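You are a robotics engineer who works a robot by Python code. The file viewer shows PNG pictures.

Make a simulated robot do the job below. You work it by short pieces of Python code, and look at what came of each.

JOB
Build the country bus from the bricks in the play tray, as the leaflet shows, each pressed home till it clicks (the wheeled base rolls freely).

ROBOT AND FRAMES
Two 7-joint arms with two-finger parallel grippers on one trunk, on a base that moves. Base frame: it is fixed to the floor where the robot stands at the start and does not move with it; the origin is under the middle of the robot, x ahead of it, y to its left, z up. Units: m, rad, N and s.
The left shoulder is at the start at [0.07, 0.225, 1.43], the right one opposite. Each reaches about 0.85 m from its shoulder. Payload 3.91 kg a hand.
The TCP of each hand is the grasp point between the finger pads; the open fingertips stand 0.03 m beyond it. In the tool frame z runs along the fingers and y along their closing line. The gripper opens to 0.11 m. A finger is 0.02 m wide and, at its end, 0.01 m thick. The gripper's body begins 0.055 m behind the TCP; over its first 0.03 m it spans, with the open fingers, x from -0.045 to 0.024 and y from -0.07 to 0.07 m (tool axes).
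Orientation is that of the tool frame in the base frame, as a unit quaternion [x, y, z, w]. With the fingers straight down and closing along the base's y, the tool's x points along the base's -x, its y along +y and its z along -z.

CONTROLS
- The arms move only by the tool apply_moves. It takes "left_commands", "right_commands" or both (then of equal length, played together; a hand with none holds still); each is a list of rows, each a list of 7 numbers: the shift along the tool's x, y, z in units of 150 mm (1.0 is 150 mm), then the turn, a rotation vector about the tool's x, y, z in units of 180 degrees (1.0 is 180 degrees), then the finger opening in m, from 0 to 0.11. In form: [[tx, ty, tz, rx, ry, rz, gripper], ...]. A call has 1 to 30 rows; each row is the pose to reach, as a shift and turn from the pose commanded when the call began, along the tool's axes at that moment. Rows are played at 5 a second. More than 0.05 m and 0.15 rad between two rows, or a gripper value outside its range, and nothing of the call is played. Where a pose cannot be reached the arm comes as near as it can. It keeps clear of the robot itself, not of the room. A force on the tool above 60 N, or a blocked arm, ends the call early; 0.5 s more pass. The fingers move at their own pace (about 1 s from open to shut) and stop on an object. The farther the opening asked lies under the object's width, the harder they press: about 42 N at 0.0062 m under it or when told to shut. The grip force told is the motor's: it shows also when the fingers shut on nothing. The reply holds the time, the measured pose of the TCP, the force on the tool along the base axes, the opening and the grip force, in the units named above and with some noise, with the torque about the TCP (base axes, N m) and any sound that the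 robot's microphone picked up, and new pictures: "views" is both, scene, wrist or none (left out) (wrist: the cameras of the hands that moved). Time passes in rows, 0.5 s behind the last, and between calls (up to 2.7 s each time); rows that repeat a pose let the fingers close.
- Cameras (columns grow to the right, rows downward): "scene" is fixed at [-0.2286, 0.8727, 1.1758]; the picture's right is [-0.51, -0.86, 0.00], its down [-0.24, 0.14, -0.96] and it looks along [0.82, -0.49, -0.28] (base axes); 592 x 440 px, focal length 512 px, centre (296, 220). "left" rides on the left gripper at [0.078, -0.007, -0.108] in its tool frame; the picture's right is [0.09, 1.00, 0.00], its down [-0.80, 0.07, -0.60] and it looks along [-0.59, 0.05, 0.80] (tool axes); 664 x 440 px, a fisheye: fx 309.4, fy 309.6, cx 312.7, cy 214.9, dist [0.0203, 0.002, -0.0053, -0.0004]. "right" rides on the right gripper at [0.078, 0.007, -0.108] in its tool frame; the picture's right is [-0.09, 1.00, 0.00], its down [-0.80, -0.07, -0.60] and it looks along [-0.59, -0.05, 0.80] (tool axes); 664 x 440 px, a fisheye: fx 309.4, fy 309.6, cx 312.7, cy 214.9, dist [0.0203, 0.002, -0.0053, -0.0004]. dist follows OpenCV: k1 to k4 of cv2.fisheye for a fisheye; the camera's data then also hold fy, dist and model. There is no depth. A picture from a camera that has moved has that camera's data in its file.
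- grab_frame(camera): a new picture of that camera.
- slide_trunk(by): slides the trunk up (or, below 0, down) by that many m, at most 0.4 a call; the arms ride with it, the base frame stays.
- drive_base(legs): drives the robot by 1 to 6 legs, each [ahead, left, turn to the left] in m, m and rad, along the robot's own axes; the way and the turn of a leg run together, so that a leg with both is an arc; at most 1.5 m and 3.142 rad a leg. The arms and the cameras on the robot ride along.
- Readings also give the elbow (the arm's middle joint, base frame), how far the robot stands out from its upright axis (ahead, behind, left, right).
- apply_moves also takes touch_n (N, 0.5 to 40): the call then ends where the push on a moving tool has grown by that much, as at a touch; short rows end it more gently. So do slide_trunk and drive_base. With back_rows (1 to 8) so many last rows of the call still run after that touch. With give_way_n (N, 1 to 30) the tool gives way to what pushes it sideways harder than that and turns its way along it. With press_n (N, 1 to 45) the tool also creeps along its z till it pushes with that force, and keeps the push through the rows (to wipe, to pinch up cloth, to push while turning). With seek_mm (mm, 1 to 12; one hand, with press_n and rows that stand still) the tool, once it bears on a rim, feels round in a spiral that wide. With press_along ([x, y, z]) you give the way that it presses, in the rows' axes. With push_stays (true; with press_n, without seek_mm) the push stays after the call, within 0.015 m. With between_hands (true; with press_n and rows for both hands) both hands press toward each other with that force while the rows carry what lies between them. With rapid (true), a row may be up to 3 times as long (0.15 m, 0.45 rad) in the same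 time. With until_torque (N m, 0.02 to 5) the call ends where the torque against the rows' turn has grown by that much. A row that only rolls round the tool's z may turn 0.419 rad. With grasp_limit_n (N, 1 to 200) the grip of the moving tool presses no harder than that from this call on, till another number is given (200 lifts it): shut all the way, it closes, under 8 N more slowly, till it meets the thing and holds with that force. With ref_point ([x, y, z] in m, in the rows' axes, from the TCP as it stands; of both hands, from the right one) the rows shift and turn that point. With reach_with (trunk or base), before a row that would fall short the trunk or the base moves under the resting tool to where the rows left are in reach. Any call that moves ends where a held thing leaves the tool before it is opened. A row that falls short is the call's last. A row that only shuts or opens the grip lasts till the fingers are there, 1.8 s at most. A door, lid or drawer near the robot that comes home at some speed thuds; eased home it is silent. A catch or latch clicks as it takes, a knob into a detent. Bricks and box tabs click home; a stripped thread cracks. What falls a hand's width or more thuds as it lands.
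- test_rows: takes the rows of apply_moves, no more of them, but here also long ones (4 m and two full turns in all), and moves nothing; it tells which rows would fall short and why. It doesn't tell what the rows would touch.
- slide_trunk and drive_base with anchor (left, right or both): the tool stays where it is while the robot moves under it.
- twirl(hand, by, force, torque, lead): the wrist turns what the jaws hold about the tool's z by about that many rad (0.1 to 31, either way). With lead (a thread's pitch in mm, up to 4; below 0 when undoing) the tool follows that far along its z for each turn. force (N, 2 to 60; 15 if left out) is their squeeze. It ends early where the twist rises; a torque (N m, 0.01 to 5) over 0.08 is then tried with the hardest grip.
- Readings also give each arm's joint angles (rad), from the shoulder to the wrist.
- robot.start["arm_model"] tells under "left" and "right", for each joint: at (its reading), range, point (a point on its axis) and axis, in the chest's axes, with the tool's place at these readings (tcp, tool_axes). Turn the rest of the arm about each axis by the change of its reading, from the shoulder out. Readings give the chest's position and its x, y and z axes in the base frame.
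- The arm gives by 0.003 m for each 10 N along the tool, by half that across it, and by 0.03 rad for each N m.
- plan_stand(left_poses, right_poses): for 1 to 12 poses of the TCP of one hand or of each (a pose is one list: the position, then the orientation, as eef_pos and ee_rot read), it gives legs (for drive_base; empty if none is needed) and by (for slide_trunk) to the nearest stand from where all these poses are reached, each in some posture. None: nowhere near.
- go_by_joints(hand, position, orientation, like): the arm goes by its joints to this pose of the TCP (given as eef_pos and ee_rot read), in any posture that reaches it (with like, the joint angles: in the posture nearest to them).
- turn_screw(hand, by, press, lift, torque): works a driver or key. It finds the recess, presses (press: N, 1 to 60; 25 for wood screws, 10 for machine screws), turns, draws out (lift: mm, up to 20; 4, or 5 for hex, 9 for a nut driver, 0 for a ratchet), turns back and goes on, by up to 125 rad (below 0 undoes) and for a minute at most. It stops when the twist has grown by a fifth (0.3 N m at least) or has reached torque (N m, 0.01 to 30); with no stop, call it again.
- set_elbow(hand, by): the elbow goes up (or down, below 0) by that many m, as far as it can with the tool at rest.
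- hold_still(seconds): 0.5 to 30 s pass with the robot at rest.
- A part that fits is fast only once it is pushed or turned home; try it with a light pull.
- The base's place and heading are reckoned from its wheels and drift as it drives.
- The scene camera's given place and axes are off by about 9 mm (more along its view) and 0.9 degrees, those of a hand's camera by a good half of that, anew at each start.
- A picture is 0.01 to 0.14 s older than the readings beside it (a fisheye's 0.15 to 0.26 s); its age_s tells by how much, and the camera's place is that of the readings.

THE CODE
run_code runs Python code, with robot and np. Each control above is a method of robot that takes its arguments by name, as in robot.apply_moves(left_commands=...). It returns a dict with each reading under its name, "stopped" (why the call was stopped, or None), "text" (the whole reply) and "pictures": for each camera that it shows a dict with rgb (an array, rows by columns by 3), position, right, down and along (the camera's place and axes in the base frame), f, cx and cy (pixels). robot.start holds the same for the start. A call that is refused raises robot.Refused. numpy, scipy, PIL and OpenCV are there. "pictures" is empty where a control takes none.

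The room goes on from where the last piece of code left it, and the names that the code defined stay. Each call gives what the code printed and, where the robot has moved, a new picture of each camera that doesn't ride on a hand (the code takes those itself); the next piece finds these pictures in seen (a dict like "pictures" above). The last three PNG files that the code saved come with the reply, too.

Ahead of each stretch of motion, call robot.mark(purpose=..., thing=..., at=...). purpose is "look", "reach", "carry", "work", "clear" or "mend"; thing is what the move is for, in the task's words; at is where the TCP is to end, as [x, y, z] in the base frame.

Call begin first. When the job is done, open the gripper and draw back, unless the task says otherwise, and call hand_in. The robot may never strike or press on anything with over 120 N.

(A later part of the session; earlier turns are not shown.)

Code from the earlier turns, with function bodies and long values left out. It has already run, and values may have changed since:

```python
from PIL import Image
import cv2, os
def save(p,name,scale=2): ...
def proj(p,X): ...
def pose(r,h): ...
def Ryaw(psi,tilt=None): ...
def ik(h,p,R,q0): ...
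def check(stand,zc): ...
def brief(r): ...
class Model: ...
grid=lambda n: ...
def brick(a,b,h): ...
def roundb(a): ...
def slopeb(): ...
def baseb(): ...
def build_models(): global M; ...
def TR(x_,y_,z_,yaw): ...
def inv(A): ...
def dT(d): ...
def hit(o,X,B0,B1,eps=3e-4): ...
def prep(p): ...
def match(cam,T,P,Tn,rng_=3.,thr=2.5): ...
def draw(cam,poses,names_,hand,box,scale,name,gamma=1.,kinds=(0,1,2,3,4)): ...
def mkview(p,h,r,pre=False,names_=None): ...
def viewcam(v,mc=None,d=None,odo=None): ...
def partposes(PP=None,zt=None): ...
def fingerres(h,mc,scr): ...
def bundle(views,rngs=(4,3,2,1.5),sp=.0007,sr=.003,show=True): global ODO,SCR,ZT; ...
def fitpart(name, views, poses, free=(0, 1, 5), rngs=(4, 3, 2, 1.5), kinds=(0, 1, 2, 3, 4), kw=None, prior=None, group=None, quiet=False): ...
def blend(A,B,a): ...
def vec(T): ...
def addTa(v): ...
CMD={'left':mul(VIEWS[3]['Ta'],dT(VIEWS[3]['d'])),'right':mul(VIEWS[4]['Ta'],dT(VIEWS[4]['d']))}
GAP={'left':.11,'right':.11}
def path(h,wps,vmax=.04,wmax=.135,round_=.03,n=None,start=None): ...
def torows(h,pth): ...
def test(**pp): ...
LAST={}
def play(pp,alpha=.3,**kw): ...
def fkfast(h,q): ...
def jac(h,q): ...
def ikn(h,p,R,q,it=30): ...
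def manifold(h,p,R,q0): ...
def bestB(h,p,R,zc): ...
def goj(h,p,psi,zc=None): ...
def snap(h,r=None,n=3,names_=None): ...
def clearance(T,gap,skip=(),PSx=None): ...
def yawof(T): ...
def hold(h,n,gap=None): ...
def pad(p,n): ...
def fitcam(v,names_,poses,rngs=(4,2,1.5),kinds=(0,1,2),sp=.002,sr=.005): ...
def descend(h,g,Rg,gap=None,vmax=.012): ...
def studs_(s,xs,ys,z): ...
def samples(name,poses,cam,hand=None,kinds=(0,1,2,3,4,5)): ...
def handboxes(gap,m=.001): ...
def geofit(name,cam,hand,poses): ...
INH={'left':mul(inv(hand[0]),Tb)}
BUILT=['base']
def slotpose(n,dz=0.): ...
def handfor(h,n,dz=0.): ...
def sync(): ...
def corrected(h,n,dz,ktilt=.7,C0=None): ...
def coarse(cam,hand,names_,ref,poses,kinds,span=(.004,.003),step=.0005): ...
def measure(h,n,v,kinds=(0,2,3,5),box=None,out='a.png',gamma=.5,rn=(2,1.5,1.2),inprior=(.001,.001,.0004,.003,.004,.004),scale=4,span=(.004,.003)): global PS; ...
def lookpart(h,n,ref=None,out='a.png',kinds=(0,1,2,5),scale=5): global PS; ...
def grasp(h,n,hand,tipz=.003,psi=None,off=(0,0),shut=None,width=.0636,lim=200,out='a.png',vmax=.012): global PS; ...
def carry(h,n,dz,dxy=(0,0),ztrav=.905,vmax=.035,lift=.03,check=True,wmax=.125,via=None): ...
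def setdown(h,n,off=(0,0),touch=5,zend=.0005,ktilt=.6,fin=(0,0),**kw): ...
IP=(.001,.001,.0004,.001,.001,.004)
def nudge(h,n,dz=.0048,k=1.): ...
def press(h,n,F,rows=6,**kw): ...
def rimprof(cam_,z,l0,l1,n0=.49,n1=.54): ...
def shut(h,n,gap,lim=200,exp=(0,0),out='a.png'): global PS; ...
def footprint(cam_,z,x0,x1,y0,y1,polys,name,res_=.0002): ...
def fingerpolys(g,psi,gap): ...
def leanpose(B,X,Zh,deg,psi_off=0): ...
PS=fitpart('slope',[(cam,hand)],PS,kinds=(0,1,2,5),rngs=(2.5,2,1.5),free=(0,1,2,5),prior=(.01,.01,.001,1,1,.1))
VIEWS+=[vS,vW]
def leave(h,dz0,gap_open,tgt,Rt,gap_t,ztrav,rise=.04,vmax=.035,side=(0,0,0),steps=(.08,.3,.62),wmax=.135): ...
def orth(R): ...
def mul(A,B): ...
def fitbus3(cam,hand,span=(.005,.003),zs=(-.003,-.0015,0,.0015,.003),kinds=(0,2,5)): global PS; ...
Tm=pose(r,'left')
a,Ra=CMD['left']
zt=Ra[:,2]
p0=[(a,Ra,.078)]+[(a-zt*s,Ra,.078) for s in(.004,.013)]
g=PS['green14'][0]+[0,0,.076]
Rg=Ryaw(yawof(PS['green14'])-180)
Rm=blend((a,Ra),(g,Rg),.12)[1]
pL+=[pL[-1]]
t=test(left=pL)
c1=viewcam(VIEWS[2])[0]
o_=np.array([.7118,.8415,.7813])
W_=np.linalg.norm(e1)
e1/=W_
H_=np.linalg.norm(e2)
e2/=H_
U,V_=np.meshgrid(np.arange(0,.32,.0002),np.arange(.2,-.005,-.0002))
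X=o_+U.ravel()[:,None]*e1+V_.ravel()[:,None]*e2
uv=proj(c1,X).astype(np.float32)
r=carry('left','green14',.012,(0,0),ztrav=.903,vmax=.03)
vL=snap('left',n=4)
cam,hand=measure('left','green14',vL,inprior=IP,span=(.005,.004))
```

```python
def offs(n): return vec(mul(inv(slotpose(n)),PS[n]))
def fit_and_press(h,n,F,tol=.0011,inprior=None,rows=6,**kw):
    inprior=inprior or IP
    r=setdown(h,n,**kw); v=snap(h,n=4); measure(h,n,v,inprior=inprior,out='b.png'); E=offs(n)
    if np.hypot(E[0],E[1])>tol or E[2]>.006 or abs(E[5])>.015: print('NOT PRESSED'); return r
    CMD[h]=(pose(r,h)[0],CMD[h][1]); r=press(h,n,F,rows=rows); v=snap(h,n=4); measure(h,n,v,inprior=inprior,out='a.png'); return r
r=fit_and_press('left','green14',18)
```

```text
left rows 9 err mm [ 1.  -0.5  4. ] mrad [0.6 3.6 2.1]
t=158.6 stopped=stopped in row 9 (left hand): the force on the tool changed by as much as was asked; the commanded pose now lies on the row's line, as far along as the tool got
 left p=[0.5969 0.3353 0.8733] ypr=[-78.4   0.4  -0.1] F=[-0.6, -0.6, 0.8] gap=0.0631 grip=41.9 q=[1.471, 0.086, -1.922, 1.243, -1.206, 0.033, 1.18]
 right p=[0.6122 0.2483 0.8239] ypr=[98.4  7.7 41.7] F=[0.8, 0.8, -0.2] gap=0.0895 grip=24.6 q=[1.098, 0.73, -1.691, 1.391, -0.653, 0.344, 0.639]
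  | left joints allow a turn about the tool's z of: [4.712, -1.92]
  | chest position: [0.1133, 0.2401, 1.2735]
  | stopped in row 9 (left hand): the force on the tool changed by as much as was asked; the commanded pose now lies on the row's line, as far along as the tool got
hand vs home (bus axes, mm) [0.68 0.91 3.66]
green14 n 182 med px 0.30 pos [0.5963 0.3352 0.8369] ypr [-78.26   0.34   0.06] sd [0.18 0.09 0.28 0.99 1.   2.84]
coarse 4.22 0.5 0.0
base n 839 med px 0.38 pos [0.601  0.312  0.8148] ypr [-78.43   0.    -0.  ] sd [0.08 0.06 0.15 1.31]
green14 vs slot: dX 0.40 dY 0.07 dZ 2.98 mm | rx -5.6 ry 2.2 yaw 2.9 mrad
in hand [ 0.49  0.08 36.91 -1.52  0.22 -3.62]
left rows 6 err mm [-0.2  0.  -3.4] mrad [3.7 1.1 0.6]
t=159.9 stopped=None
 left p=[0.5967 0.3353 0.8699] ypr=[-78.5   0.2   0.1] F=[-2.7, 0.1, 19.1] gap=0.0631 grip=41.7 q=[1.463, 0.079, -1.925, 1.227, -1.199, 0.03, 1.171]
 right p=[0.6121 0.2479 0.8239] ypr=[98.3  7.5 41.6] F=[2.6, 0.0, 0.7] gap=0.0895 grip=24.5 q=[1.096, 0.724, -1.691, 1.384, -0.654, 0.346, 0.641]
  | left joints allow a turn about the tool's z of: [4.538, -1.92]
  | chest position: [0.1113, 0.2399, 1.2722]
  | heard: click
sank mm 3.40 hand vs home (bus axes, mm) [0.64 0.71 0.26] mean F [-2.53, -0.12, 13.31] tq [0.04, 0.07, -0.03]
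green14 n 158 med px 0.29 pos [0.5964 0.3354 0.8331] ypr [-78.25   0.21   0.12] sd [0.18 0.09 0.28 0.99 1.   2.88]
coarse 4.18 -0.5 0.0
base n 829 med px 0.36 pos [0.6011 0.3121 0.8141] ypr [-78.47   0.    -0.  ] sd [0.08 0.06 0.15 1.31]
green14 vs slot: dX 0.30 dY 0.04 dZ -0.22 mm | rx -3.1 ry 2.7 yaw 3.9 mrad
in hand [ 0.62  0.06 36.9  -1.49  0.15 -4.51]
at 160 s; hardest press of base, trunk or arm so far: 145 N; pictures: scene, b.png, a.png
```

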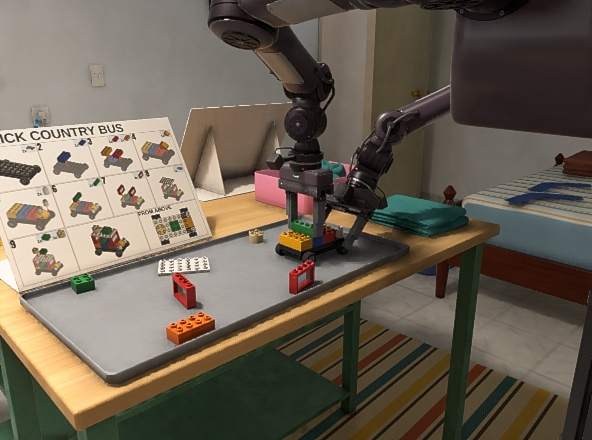

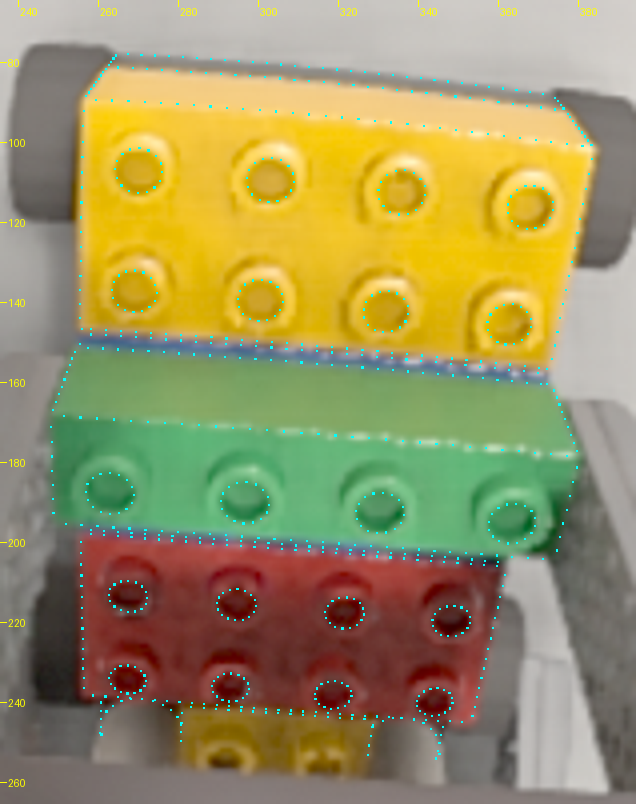

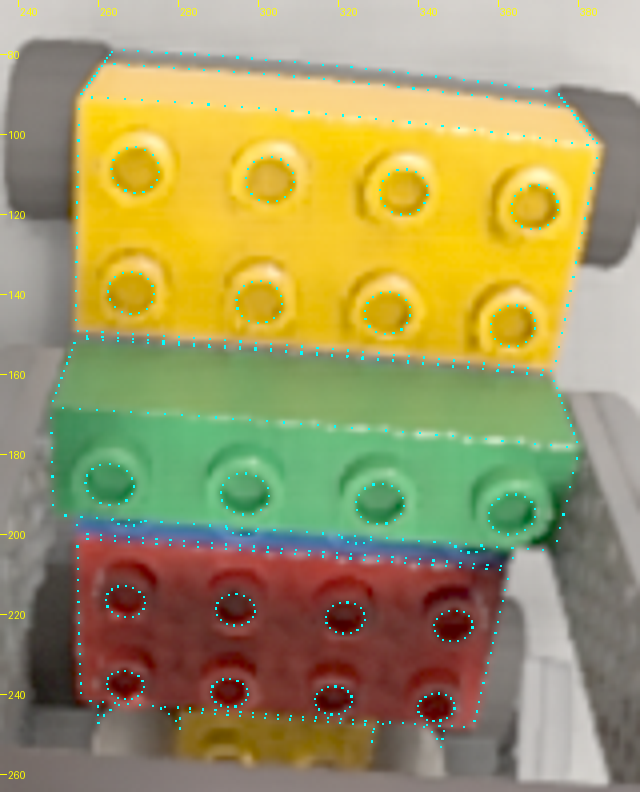

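```python
BUILT.append('green14'); PS['base']=(np.r_[PS['base'][0][:2],.8135],PS['base'][1]); sync()
PS['win1']=TR(*PS['win1'][0],yawof(PS['win1'])-180)
g=PS['win1'][0]+[0,0,.096]; Rg=Ryaw(yawof(PS['win1']))
pL=leave('left',.00041*LAST['Fz'],.08,g,Rg,.08,.905,rise=.03,vmax=.03,wmax=.125); pL+=[pL[-1]]
print(len(pL),[float(min(list(clearance((a_,b_),c_).values())+[25])) for a_,b_,c_ in pL[4:]])
t=test(left=pL); assert 'every row' in t['text']
robot.mark(purpose='reach',thing='red window',at=list(g))
r=play({'left':pL})
v,cam,hand=lookpart('left','win1',scale=7)
```

```text
22 [8.0, 8.0, 10.5, 15.5, 24.2, 25.0, 24.9, 24.2, 24.3, 25.0, 25.0, 25.0, 25.0, 25.0, 25.0, 25.0, 25.0, 25.0]
every row is in reach
left rows 22 err mm [ 1.2  1.5 -0.6] mrad [-4.4  1.  -0.2]
t=164.9 stopped=None
 left p=[0.4739 0.4211 0.8772] ypr=[-152.5    0.1   -0.2] F=[-0.8, -1.1, -0.8] gap=0.0799 grip=0.1 q=[1.67, 0.459, -2.169, 1.915, -1.014, -0.079, 0.112]
 right p=[0.6121 0.2486 0.8239] ypr=[98.5  7.6 41.6] F=[0.9, 0.0, 0.4] gap=0.0895 grip=24.4 q=[1.098, 0.728, -1.691, 1.391, -0.653, 0.346, 0.639]
  | left joints allow a turn about the tool's z of: [3.316, -2.967]
  | chest position: [0.1131, 0.2421, 1.2729]
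win1 n 207 med px 0.38 pos [0.4722 0.4204 0.7818] ypr [-152.32    0.     -0.  ] sd [0.08 0.12 4.34]
moved by [-0.4  0.7  0. ] hand-cmd [0.3 0.2 0.6]
at 165 s; hardest press of base, trunk or arm so far: 145 N; pictures: scene, a.png
```

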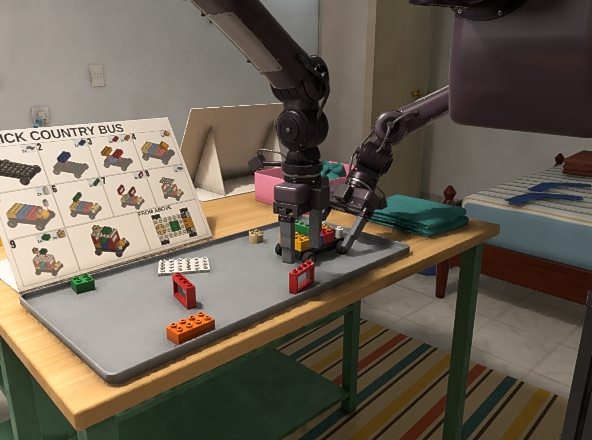

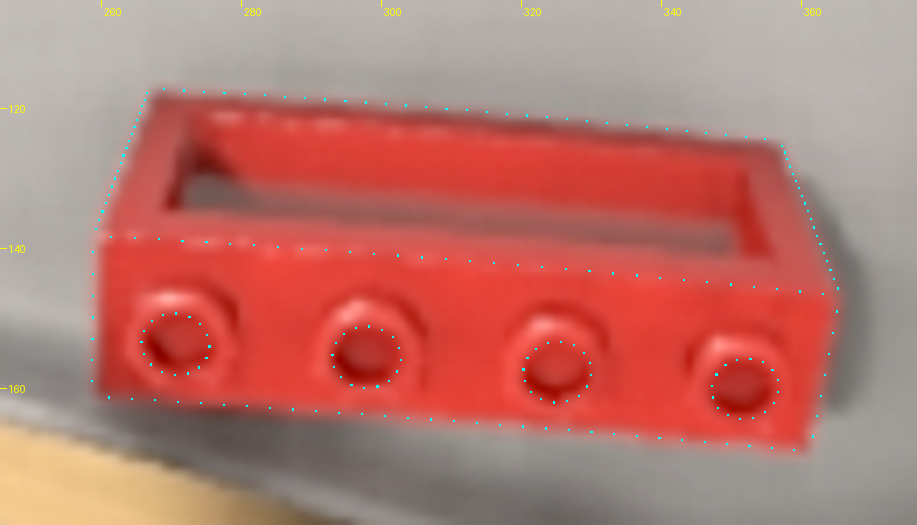

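```python
r=grasp('left','win1',hand,tipz=.0155,out='b.png',vmax=.01)
assert abs(r['left_finger_gap']-.0627)<.001 and abs(INH['left'][0][0])<.003
r=carry('left','win1',.013,(.001,0),ztrav=.928,vmax=.028)
vL=snap('left',n=4); cam,hand=measure('left','win1',vL,inprior=IP,span=(.005,.004))
```

```text
clear {'win1': np.float64(8.4)}
left rows 9 err mm [-2.2  0.2  0.5] mrad [ 4.4 -1.  -0.4]
t=167.6 stopped=None
 left p=[0.47   0.4206 0.8308] ypr=[-152.3   -0.1    0.2] F=[0.1, -0.1, 0.7] gap=0.0626 grip=41.5 q=[1.538, 0.435, -2.169, 1.819, -0.984, -0.162, 0.054]
 right p=[0.612  0.2486 0.8239] ypr=[98.5  7.6 41.6] F=[0.5, -0.2, -0.4] gap=0.0895 grip=24.2 q=[1.101, 0.731, -1.689, 1.398, -0.656, 0.344, 0.642]
  | left joints allow a turn about the tool's z of: [3.316, -3.142]
  | chest position: [0.1127, 0.2426, 1.2709]
win1 n 209 med px 0.27 pos [0.4706 0.4196 0.7821] ypr [-152.23    0.     -0.  ] sd [0.18 0.08 0.27 4.04]
moved by [-1.6 -0.8  0.3] in hand [ 0.01  0.13 48.28] axes [[-1.0, 0.002, 0.003], [0.002, 1.0, -0.004], [-0.003, -0.004, -1.0]]
every row is in reach
left rows 20 err mm [ 0.1  0.4 -0.4] mrad [ 5.6 -0.7  3.5]
t=172.1 stopped=None
 left p=[0.6063 0.2879 0.8936] ypr=[-78.4   0.2   0.5] F=[0.8, 0.4, -0.5] gap=0.0626 grip=41.8 q=[1.538, -0.082, -1.979, 1.141, -1.196, 0.145, 1.257]
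 right p=[0.6122 0.2482 0.8239] ypr=[98.5  7.7 41.7] F=[0.4, 0.4, -0.6] gap=0.0895 grip=24.4 q=[1.096, 0.726, -1.693, 1.389, -0.651, 0.344, 0.637]
  | left joints allow a turn about the tool's z of: [4.712, -1.92]
  | chest position: [0.1128, 0.2409, 1.2745]
win1 n 206 med px 0.32 pos [0.6061 0.2872 0.8451] ypr [-78.28  -0.03   0.33] sd [0.16 0.08 0.24 0.98 0.99 2.9 ]
coarse 4.53 0.5 0.5
base n 913 med px 0.35 pos [0.6015 0.3116 0.8145] ypr [-78.27   0.    -0.  ] sd [0.05 0.05 0.2  1.4 ]
win1 vs slot: dX 0.76 dY -0.44 dZ 11.39 mm | rx 1.6 ry 5.6 yaw -0.2 mrad
in hand [ 0.09  0.17 48.25 -3.74 -3.4  -2.53]
at 172 s; hardest press of base, trunk or arm so far: 145 N; pictures: scene, b.png, a.png
```

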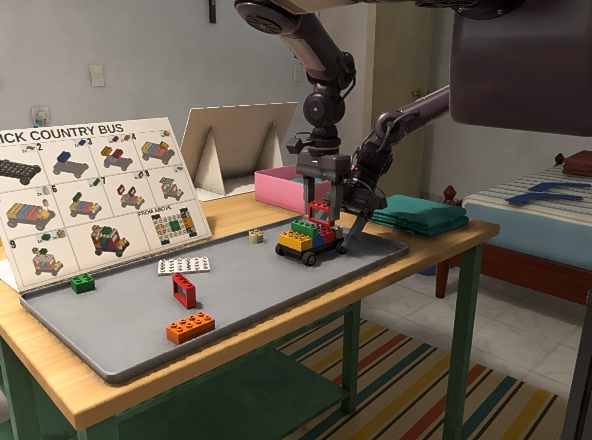

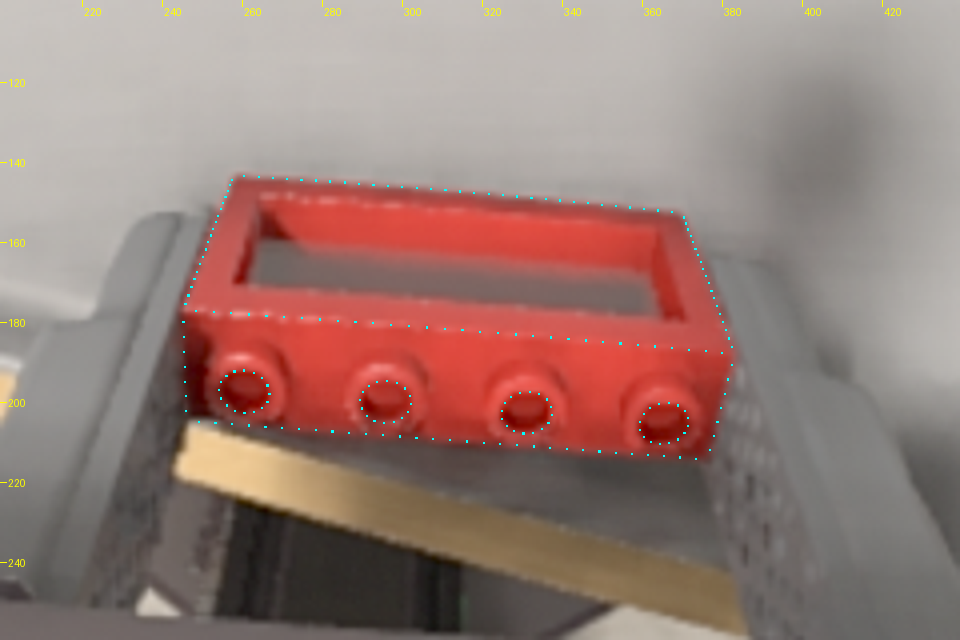

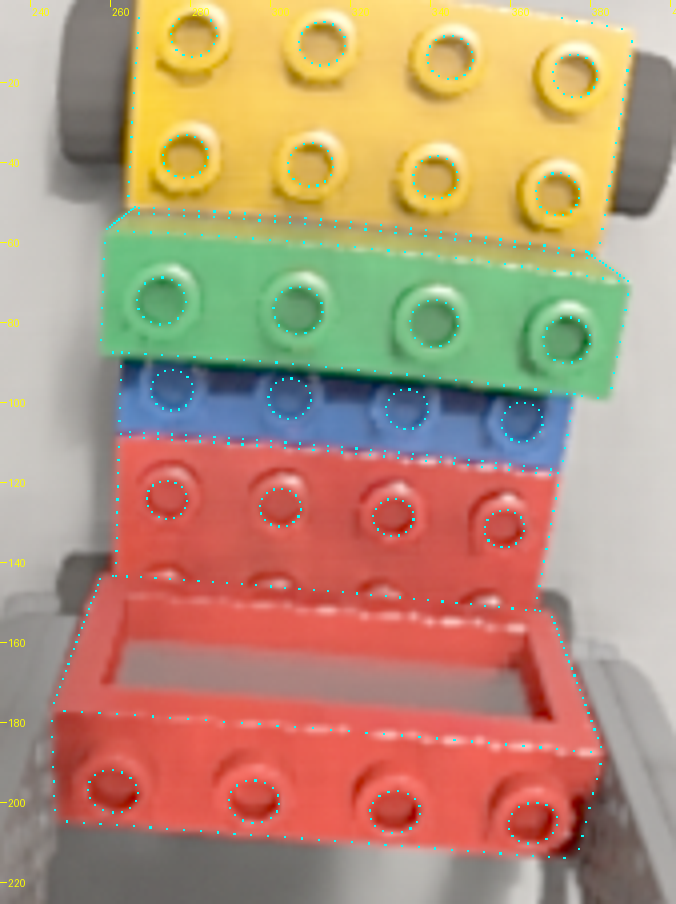

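```python
r=fit_and_press('left','win1',18)
```

```text
left rows 9 err mm [ 0.4 -0.4  3.8] mrad [2.8 3.  2.2]
t=174.2 stopped=stopped in row 8 (left hand): the force on the tool changed by as much as was asked; the commanded pose now lies on the row's line, as far along as the tool got
 left p=[0.6069 0.2882 0.886 ] ypr=[-78.4   0.4   0.2] F=[0.2, -0.2, 0.1] gap=0.0626 grip=41.8 q=[1.522, -0.08, -1.986, 1.129, -1.182, 0.141, 1.244]
 right p=[0.6122 0.2481 0.8239] ypr=[98.5  7.7 41.7] F=[0.9, 0.0, -0.5] gap=0.0895 grip=24.6 q=[1.096, 0.728, -1.693, 1.389, -0.651, 0.344, 0.639]
  | left joints allow a turn about the tool's z of: [4.712, -1.92]
  | chest position: [0.1128, 0.2409, 1.2745]
  | stopped in row 8 (left hand): the force on the tool changed by as much as was asked; the commanded pose now lies on the row's line, as far along as the tool got
hand vs home (bus axes, mm) [0.48 0.28 3.53]
win1 n 208 med px 0.29 pos [0.606  0.2884 0.8379] ypr [-78.29   0.23  -0.  ] sd [0.16 0.08 0.24 0.98 0.99 2.98]
coarse 4.71 -0.5 -0.5
base n 914 med px 0.39 pos [0.6006 0.3119 0.8147] ypr [-78.26   0.    -0.  ] sd [0.05 0.05 0.18 1.32]
win1 vs slot: dX 0.10 dY 0.53 dZ 4.04 mm | rx -3.9 ry 0.8 yaw -0.5 mrad
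in hand [ 0.26  0.15 48.21 -3.69 -3.51 -3.02]
left rows 6 err mm [-1.3  1.6 -4.7] mrad [ 3.   0.2 -0.6]
t=175.7 stopped=None
 left p=[0.6056 0.2898 0.8813] ypr=[-78.6   0.3   0.2] F=[-4.3, 2.5, 17.7] gap=0.0626 grip=42.2 q=[1.51, -0.089, -1.991, 1.11, -1.178, 0.141, 1.236]
 right p=[0.6123 0.2479 0.8239] ypr=[98.4  7.5 41.6] F=[0.9, -1.8, -1.0] gap=0.0895 grip=24.1 q=[1.096, 0.723, -1.693, 1.381, -0.653, 0.347, 0.639]
  | left joints allow a turn about the tool's z of: [4.712, -1.92]
  | chest position: [0.1121, 0.241, 1.2742]
  | heard: click
sank mm 4.70 hand vs home (bus axes, mm) [-1.35 -0.66 -1.17] mean F [-2.34, 1.47, 13.49] tq [0.09, 0.12, -0.06]
win1 n 178 med px 0.27 pos [0.6051 0.2893 0.8332] ypr [-78.36   0.1    0.04] sd [0.17 0.08 0.24 0.98 1.   2.97]
coarse 4.67 -1.0 0.0
base n 932 med px 0.37 pos [0.6004 0.3126 0.8141] ypr [-78.6   0.   -0. ] sd [0.05 0.05 0.16 1.18]
win1 vs slot: dX -0.26 dY 0.03 dZ -0.09 mm | rx -1.6 ry 1.1 yaw 4.2 mrad
in hand [ 0.3   0.15 48.23 -3.63 -3.59 -3.77]
at 176 s; hardest press of base, trunk or arm so far: 145 N; pictures: scene, b.png, a.png
```

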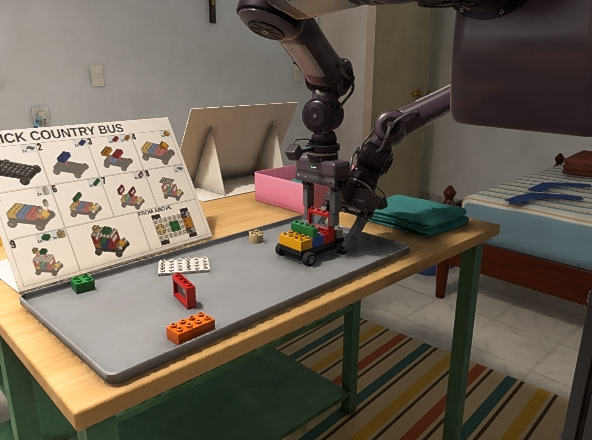

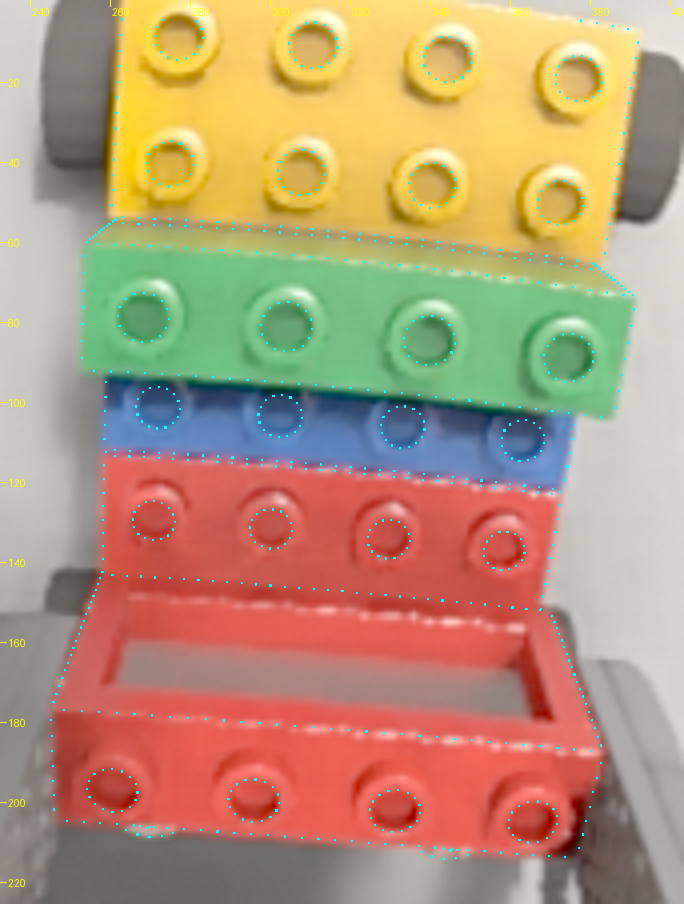

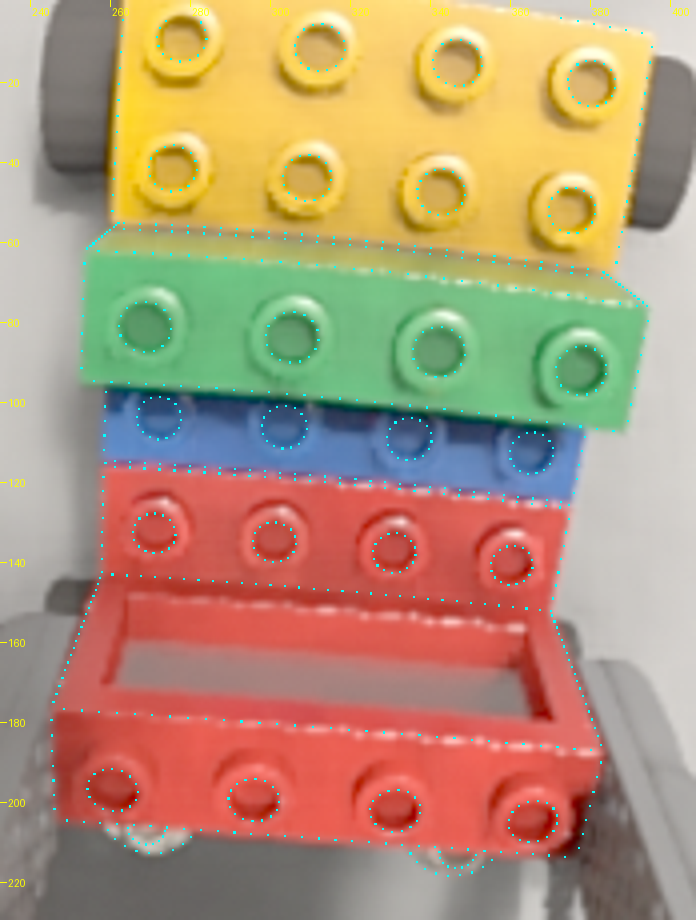

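```python
BUILT.append('win1'); sync()
g=PS['win2'][0]+[0,0,.096]; Rg=Ryaw(yawof(PS['win2']))
pL=leave('left',.00041*LAST['Fz'],.08,g,Rg,.08,.915,rise=.03,vmax=.033); pL+=[pL[-1]]
print(len(pL),[float(min(list(clearance((a_,b_),c_).values())+[25])) for a_,b_,c_ in pL[4:]])
t=test(left=pL); assert 'every row' in t['text']
robot.mark(purpose='reach',thing='red window',at=list(g))
r=play({'left':pL})
v,cam,hand=lookpart('left','win2',scale=6)
```

```text
22 [6.9, 6.9, 7.0, 9.5, 20.7, 25.0, 25.0, 25.0, 25.0, 25.0, 25.0, 25.0, 25.0, 25.0, 25.0, 25.0, 25.0, 25.0]
every row is in reach
left rows 22 err mm [-2.2 -0.4  0. ] mrad [-4.3  1.3 -1.1]
t=180.8 stopped=None
 left p=[0.5235 0.6174 0.8778] ypr=[-87.9   0.1  -0.2] F=[-0.5, -0.3, 0.0] gap=0.0796 grip=0.2 q=[1.663, 0.846, -2.166, 1.627, -1.049, 0.044, 0.609]
 right p=[0.612  0.2498 0.8231] ypr=[98.6  7.6 41.4] F=[0.5, -0.1, -0.9] gap=0.0895 grip=24.8 q=[1.098, 0.73, -1.691, 1.393, -0.653, 0.344, 0.639]
  | left joints allow a turn about the tool's z of: [3.665, -2.443]
  | chest position: [0.1116, 0.2427, 1.2719]
win2 n 209 med px 0.21 pos [0.5253 0.6161 0.7818] ypr [-88.23   0.    -0.  ] sd [0.09 0.09 4.82]
moved by [-0.3 -1.7  0. ] hand-cmd [-1.1 -0.7  0.5]
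at 181 s; hardest press of base, trunk or arm so far: 145 N; pictures: scene, a.png
```

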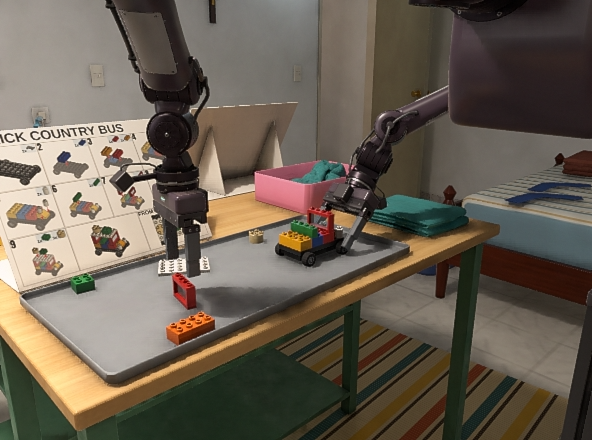

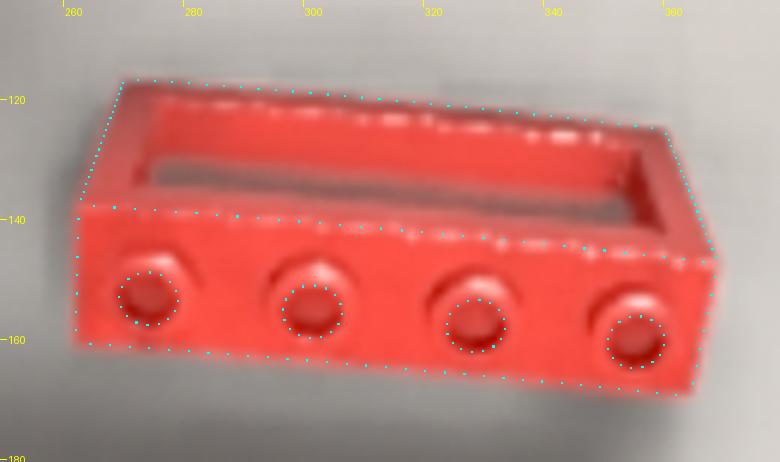

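```python
r=grasp('left','win2',hand,tipz=.011,out='b.png',vmax=.011)
assert abs(r['left_finger_gap']-.0627)<.001 and abs(INH['left'][0][0])<.003
r=carry('left','win2',.014,(-.002,0),ztrav=.915,vmax=.03)
vL=snap('left',n=4); cam,hand=measure('left','win2',vL,inprior=IP,span=(.005,.004),scale=5)
```

```text
clear {'win2': np.float64(8.4)}
left rows 9 err mm [ 1.3  0.7 -1.6] mrad [9.9 1.6 5.9]
t=183.3 stopped=None
 left p=[0.5266 0.6168 0.8242] ypr=[-87.9   0.1   0.6] F=[0.3, 0.5, 0.1] gap=0.0625 grip=42.0 q=[1.496, 0.789, -2.126, 1.506, -0.974, -0.016, 0.565]
 right p=[0.612  0.2498 0.8229] ypr=[98.6  7.7 41.5] F=[0.4, 0.3, -0.4] gap=0.0895 grip=23.8 q=[1.091, 0.723, -1.695, 1.379, -0.648, 0.347, 0.634]
  | left joints allow a turn about the tool's z of: [3.665, -2.618]
  | chest position: [0.112, 0.2425, 1.276]
win2 n 209 med px 0.27 pos [0.5258 0.617  0.7821] ypr [-87.58   0.    -0.  ] sd [0.17 0.08 0.26 3.72]
moved by [0.5 0.9 0.3] in hand [-0.21  0.05 43.68] axes [[-1.0, 0.005, 0.01], [0.005, 1.0, -0.003], [-0.01, -0.003, -1.0]]
every row is in reach
left rows 17 err mm [ 0.  -0.3  1.7] mrad [ 5.1 -3.4 -4.6]
t=187.1 stopped=None
 left p=[0.5891 0.3689 0.8926] ypr=[-79.1   0.1   0.8] F=[0.6, 0.2, -0.4] gap=0.0625 grip=42.4 q=[1.515, 0.195, -1.925, 1.361, -1.215, 0.024, 1.169]
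 right p=[0.613  0.2506 0.8227] ypr=[98.5  7.5 41.7] F=[0.1, 0.3, -0.6] gap=0.0895 grip=24.1 q=[1.091, 0.723, -1.695, 1.379, -0.646, 0.346, 0.634]
  | left joints allow a turn about the tool's z of: [4.538, -1.92]
  | chest position: [0.1134, 0.2414, 1.2778]
win2 n 209 med px 0.30 pos [0.5895 0.3694 0.849 ] ypr [-78.87  -0.16   0.29] sd [0.16 0.08 0.23 0.98 0.99 2.78]
coarse 3.62 2.0 0.0
base n 455 med px 0.39 pos [0.6008 0.3112 0.8146] ypr [-78.42   0.    -0.  ] sd [0.16 0.1  0.24 2.67]
win2 vs slot: dX -3.24 dY 0.60 dZ 15.20 mm | rx 3.7 ry 4.5 yaw -7.9 mrad
in hand [-0.33  0.16 43.72 -2.9  -9.76 -4.36]
at 187 s; hardest press of base, trunk or arm so far: 145 N; pictures: scene, b.png, a.png
```

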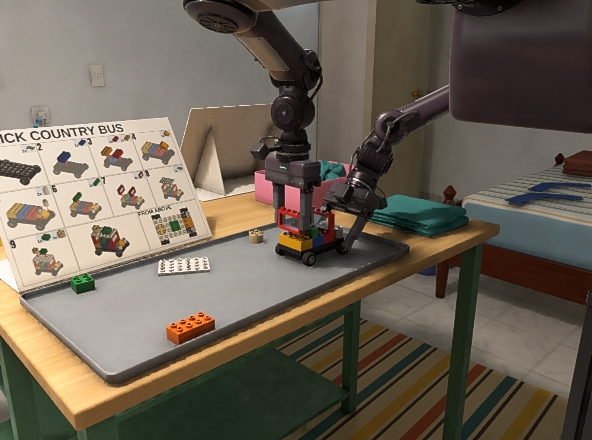

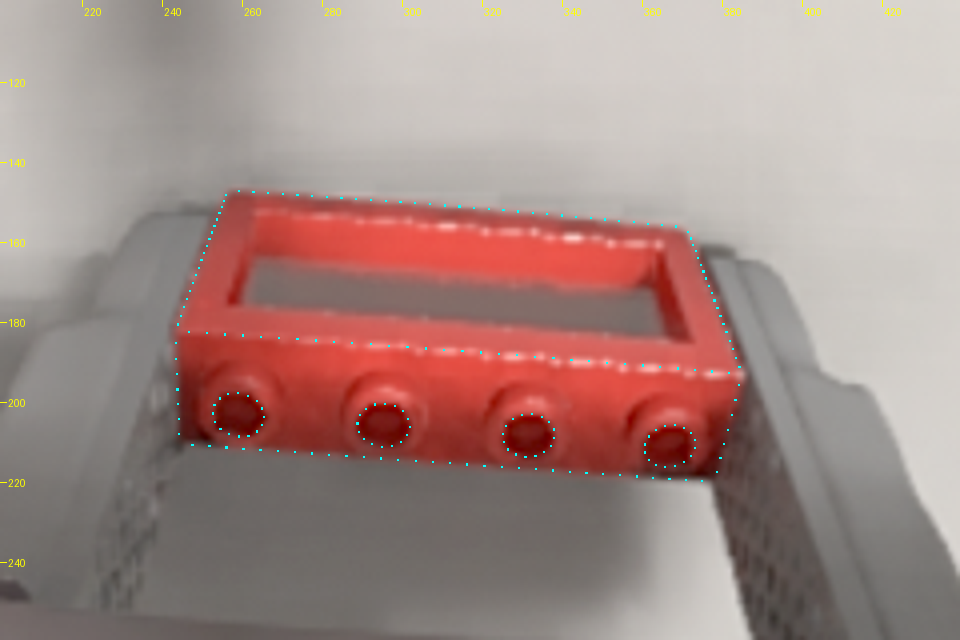

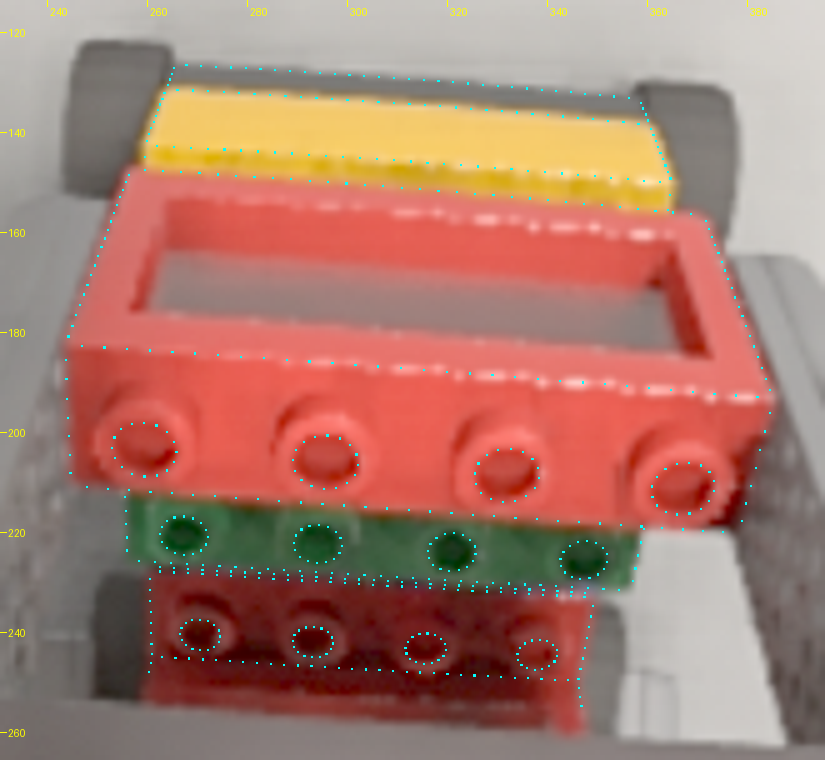

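```python
r=fit_and_press('left','win2',18)
```

```text
left rows 11 err mm [0.3 1.4 4.9] mrad [ 0.8 -1.8 -1.1]
t=189.6 stopped=stopped in row 10 (left hand): the force on the tool changed by as much as was asked; the commanded pose now lies on the row's line, as far along as the tool got
 left p=[0.5895 0.3674 0.8808] ypr=[-78.6   0.2   0.5] F=[-0.4, 0.3, -0.1] gap=0.0625 grip=41.9 q=[1.489, 0.182, -1.93, 1.332, -1.199, 0.017, 1.168]
 right p=[0.6128 0.2504 0.8227] ypr=[98.4  7.4 41.5] F=[0.0, -0.8, -1.0] gap=0.0895 grip=23.9 q=[1.091, 0.723, -1.695, 1.379, -0.646, 0.346, 0.634]
  | left joints allow a turn about the tool's z of: [4.538, -1.92]
  | chest position: [0.1133, 0.2415, 1.2777]
  | stopped in row 10 (left hand): the force on the tool changed by as much as was asked; the commanded pose now lies on the row's line, as far along as the tool got
hand vs home (bus axes, mm) [-1.36  0.57  4.57]
win2 n 203 med px 0.30 pos [0.5895 0.3671 0.8373] ypr [-78.34  -0.03  -0.02] sd [0.16 0.08 0.23 0.98 0.99 2.8 ]
coarse 3.95 -1.0 0.0
base n 410 med px 0.28 pos [0.6006 0.3123 0.8148] ypr [-78.46   0.    -0.  ] sd [0.15 0.1  0.22 2.58]
win2 vs slot: dX 0.05 dY 0.12 dZ 3.32 mm | rx 0.4 ry -0.5 yaw 2.0 mrad
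in hand [-0.27  0.16 43.69 -2.88 -9.73 -4.36]
left rows 6 err mm [ 1.  -1.2 -4. ] mrad [-2.1 -2.1 -2.6]
t=190.9 stopped=None
 left p=[0.5905 0.3662 0.8768] ypr=[-78.6   0.2   0.3] F=[-0.4, 2.1, 18.6] gap=0.0625 grip=42.5 q=[1.48, 0.175, -1.932, 1.316, -1.194, 0.016, 1.157]
 right p=[0.6144 0.2496 0.8229] ypr=[98.3  7.3 41.6] F=[1.6, -2.8, 0.8] gap=0.0895 grip=24.0 q=[1.091, 0.721, -1.695, 1.374, -0.646, 0.347, 0.635]
  | left joints allow a turn about the tool's z of: [4.538, -1.92]
  | chest position: [0.1107, 0.2414, 1.2757]
  | heard: click
sank mm 4.00 hand vs home (bus axes, mm) [0.01 1.31 0.57] mean F [-0.28, 2.2, 13.0] tq [0.05, 0.15, 0.0]
win2 n 178 med px 0.30 pos [0.5902 0.3664 0.833 ] ypr [-78.4   -0.02  -0.11] sd [0.17 0.08 0.23 0.98 1.   2.87]
coarse 3.72 0.5 0.5
base n 376 med px 0.31 pos [0.6011 0.3118 0.8143] ypr [-78.68   0.    -0.  ] sd [0.15 0.11 0.21 2.81]
win2 vs slot: dX 0.26 dY 0.04 dZ -0.48 mm | rx -0.0 ry -2.0 yaw 5.0 mrad
in hand [-0.31  0.16 43.67 -2.89 -9.74 -3.89]
at 191 s; hardest press of base, trunk or arm so far: 145 N; pictures: scene, b.png, a.png
```

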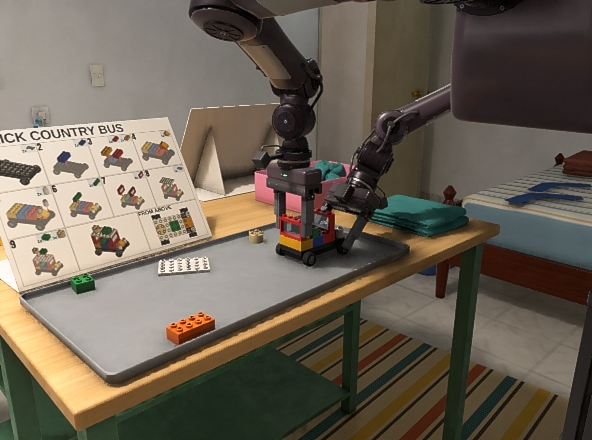

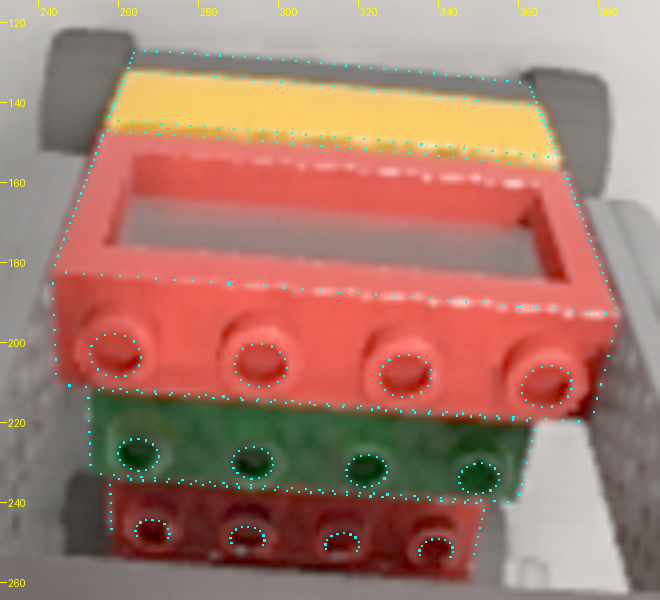

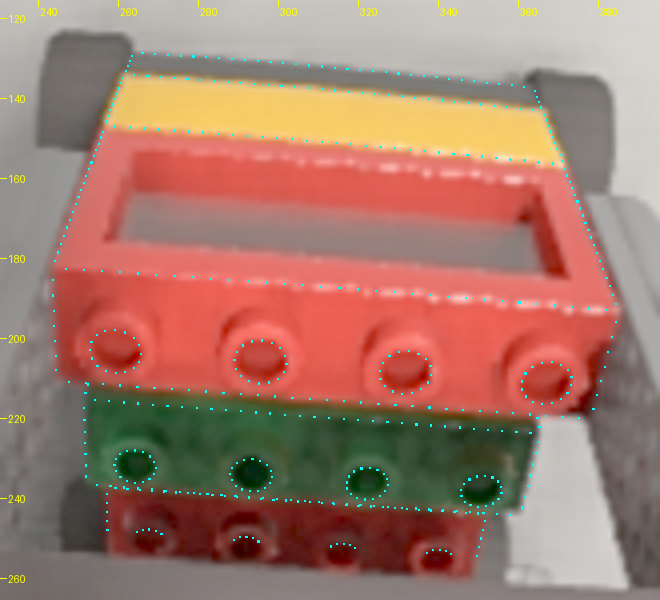

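```python
BUILT.append('win2'); sync()
g=PS['plate'][0]+[0,0,.066]; Rg=Ryaw(yawof(PS['plate']))
pL=leave('left',.00041*LAST['Fz'],.08,g,Rg,.08,.91,rise=.035,vmax=.03); pL+=[pL[-1]]
print(len(pL),[float(min(list(clearance((a_,b_),c_).values())+[25])) for a_,b_,c_ in pL[4:]])
t=test(left=pL); assert 'every row' in t['text']
robot.mark(purpose='reach',thing='white roof plate',at=list(g))
r=play({'left':pL})
v,cam,hand=lookpart('left','plate',scale=6)
```

```text
20 [7.8, 7.8, 7.8, 8.7, 17.8, 25.0, 25.0, 25.0, 25.0, 25.0, 25.0, 25.0, 25.0, 25.0, 25.0, 25.0]
every row is in reach
left rows 20 err mm [-2.4 -0.9 -1.4] mrad [-1.2  1.6  7.3]
t=195.5 stopped=None
 left p=[0.6654 0.5671 0.8464] ypr=[-108.     0.1   -0.1] F=[-1.0, -0.1, 0.2] gap=0.0801 grip=0.0 q=[1.471, 0.278, -2.189, 0.845, -1.007, 0.34, 0.18]
 right p=[0.6137 0.2497 0.8234] ypr=[98.6  7.7 41.5] F=[0.5, 0.1, 0.9] gap=0.0895 grip=24.2 q=[1.086, 0.717, -1.698, 1.368, -0.641, 0.349, 0.628]
  | left joints allow a turn about the tool's z of: [3.491, -3.316]
  | chest position: [0.1144, 0.2419, 1.2816]
plate n 507 med px 0.81 pos [0.6657 0.5685 0.7818] ypr [-108.42    0.     -0.  ] sd [0.07 0.09 2.52]
moved by [-2.1  0.6  0. ] hand-cmd [-1.2 -0.8 -0.8]
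at 195 s; hardest press of base, trunk or arm so far: 145 N; pictures: scene, a.png
```

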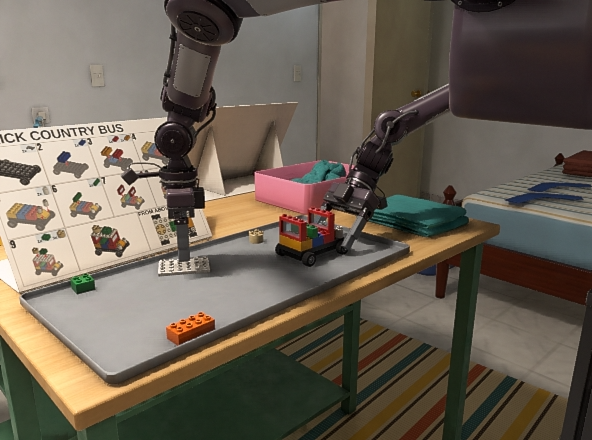

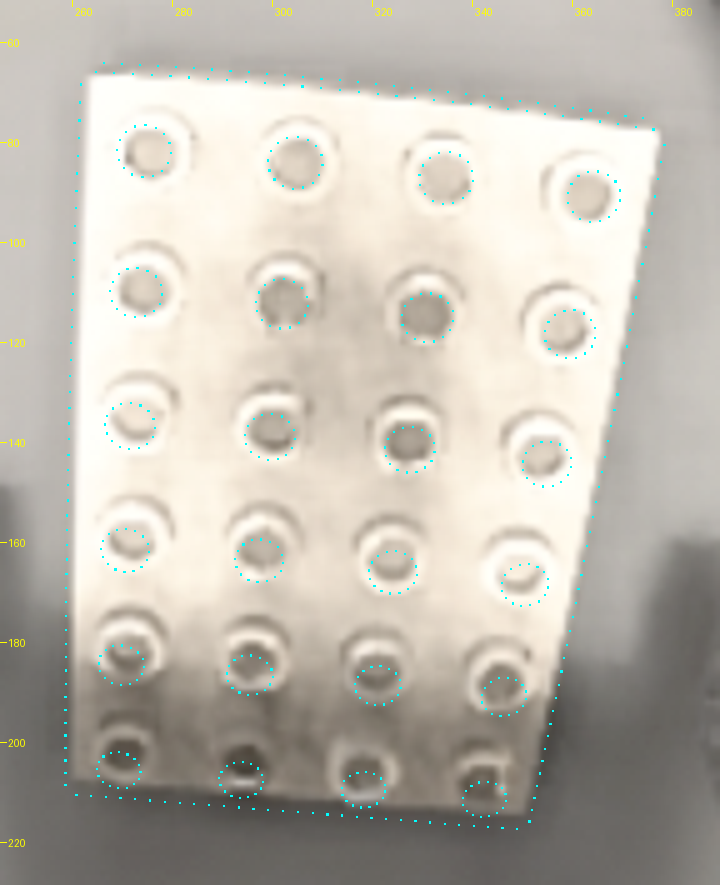

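```python
v=snap('left',n=4); cam,hand=viewcam(v); print(v['Te'][0],v['Tp'][0])
PS['plate']=(PS['plate'][0]+[0,0,-.003],PS['plate'][1])
s,dx,dy=coarse(cam,hand,['plate'],'plate',PS,(0,5),(.004,.003)); PS['plate']=mul(PS['plate'],dT([dx,dy,0,0,0,0]))
PS=fitpart('plate',[(cam,hand)],PS,kinds=(0,5),rngs=(3,2,1.5,1.2),free=(0,1,2,5))
P2=fitpart('plate',[(cam,hand)],PS,kinds=(0,5),rngs=(1.5,1.2),free=range(6))
print(mul(inv(hand[0]),PS['plate'])[0]*1000)
draw(cam,PS,['plate'],hand,None,5,'a.png',.9,(0,1,2,5))
save(v['p'],'b.png')
```

```text
[0.6654 0.5671 0.8464] [0.6663 0.5668 0.8468]
plate n 540 med px 0.25 pos [0.6656 0.5675 0.7769] ypr [-108.4    0.    -0. ] sd [0.1  0.05 0.21 1.56]
plate n 540 med px 0.22 pos [0.6657 0.5677 0.7773] ypr [-108.37   -0.34    0.61] sd [0.13 0.06 0.25 6.19 4.12 1.59]
[ 0.4848 -0.3164 69.7336]
at 195 s; hardest press of base, trunk or arm so far: 145 N; pictures: a.png, b.png
```

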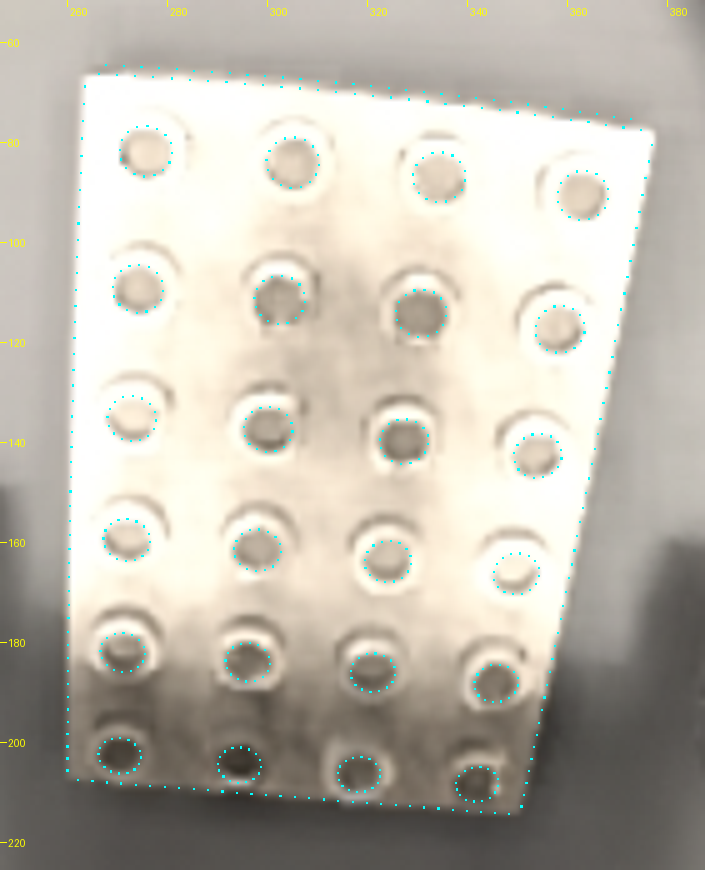

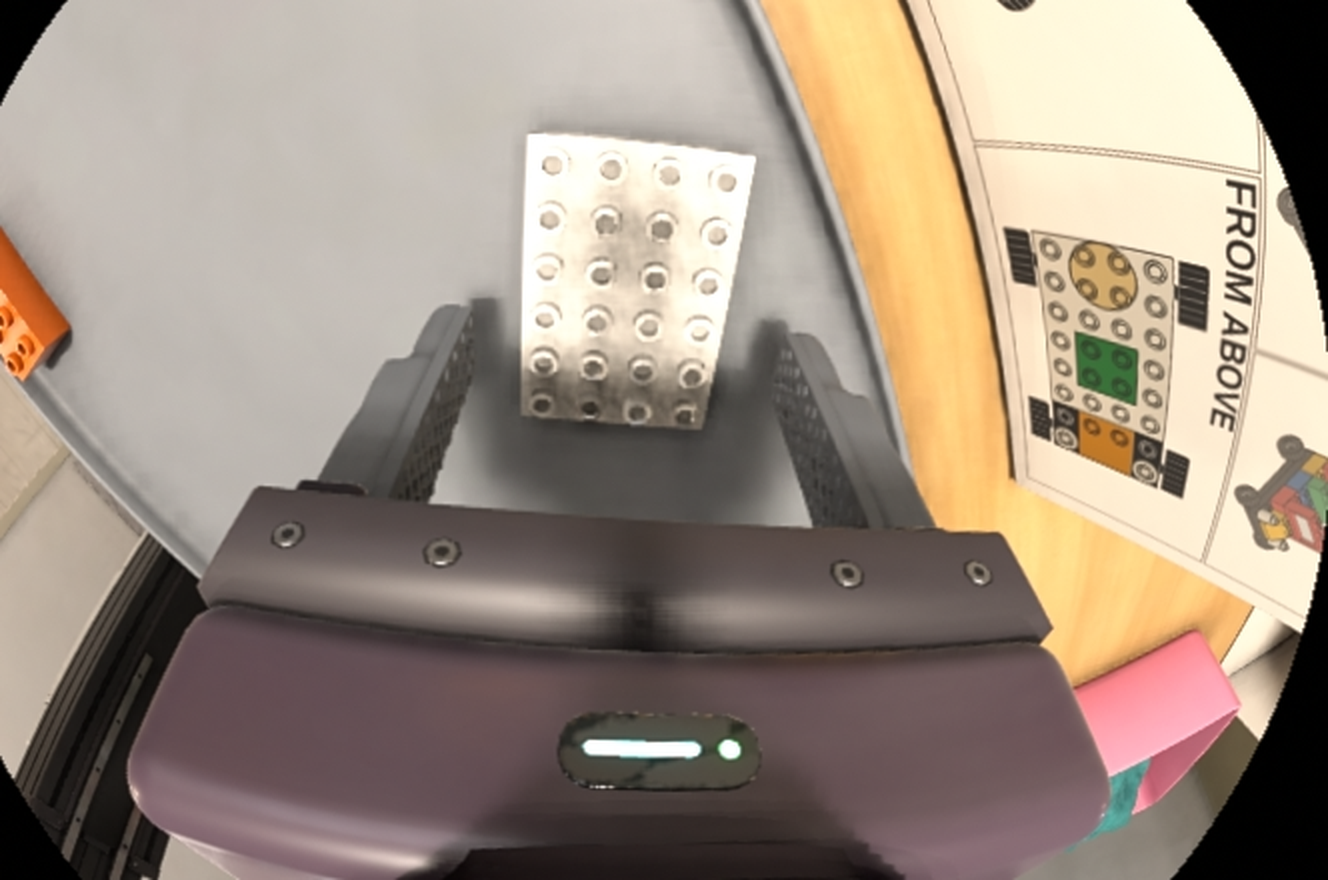

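```python
import inspect
v=snap('left',n=4); cam,hand=viewcam(v)
draw(cam,PS,['plate'],hand,(100,40,560,400),3,'a.png',.8,(0,1,2,5))
```

```text
at 195 s; hardest press of base, trunk or arm so far: 145 N; pictures: a.png
```

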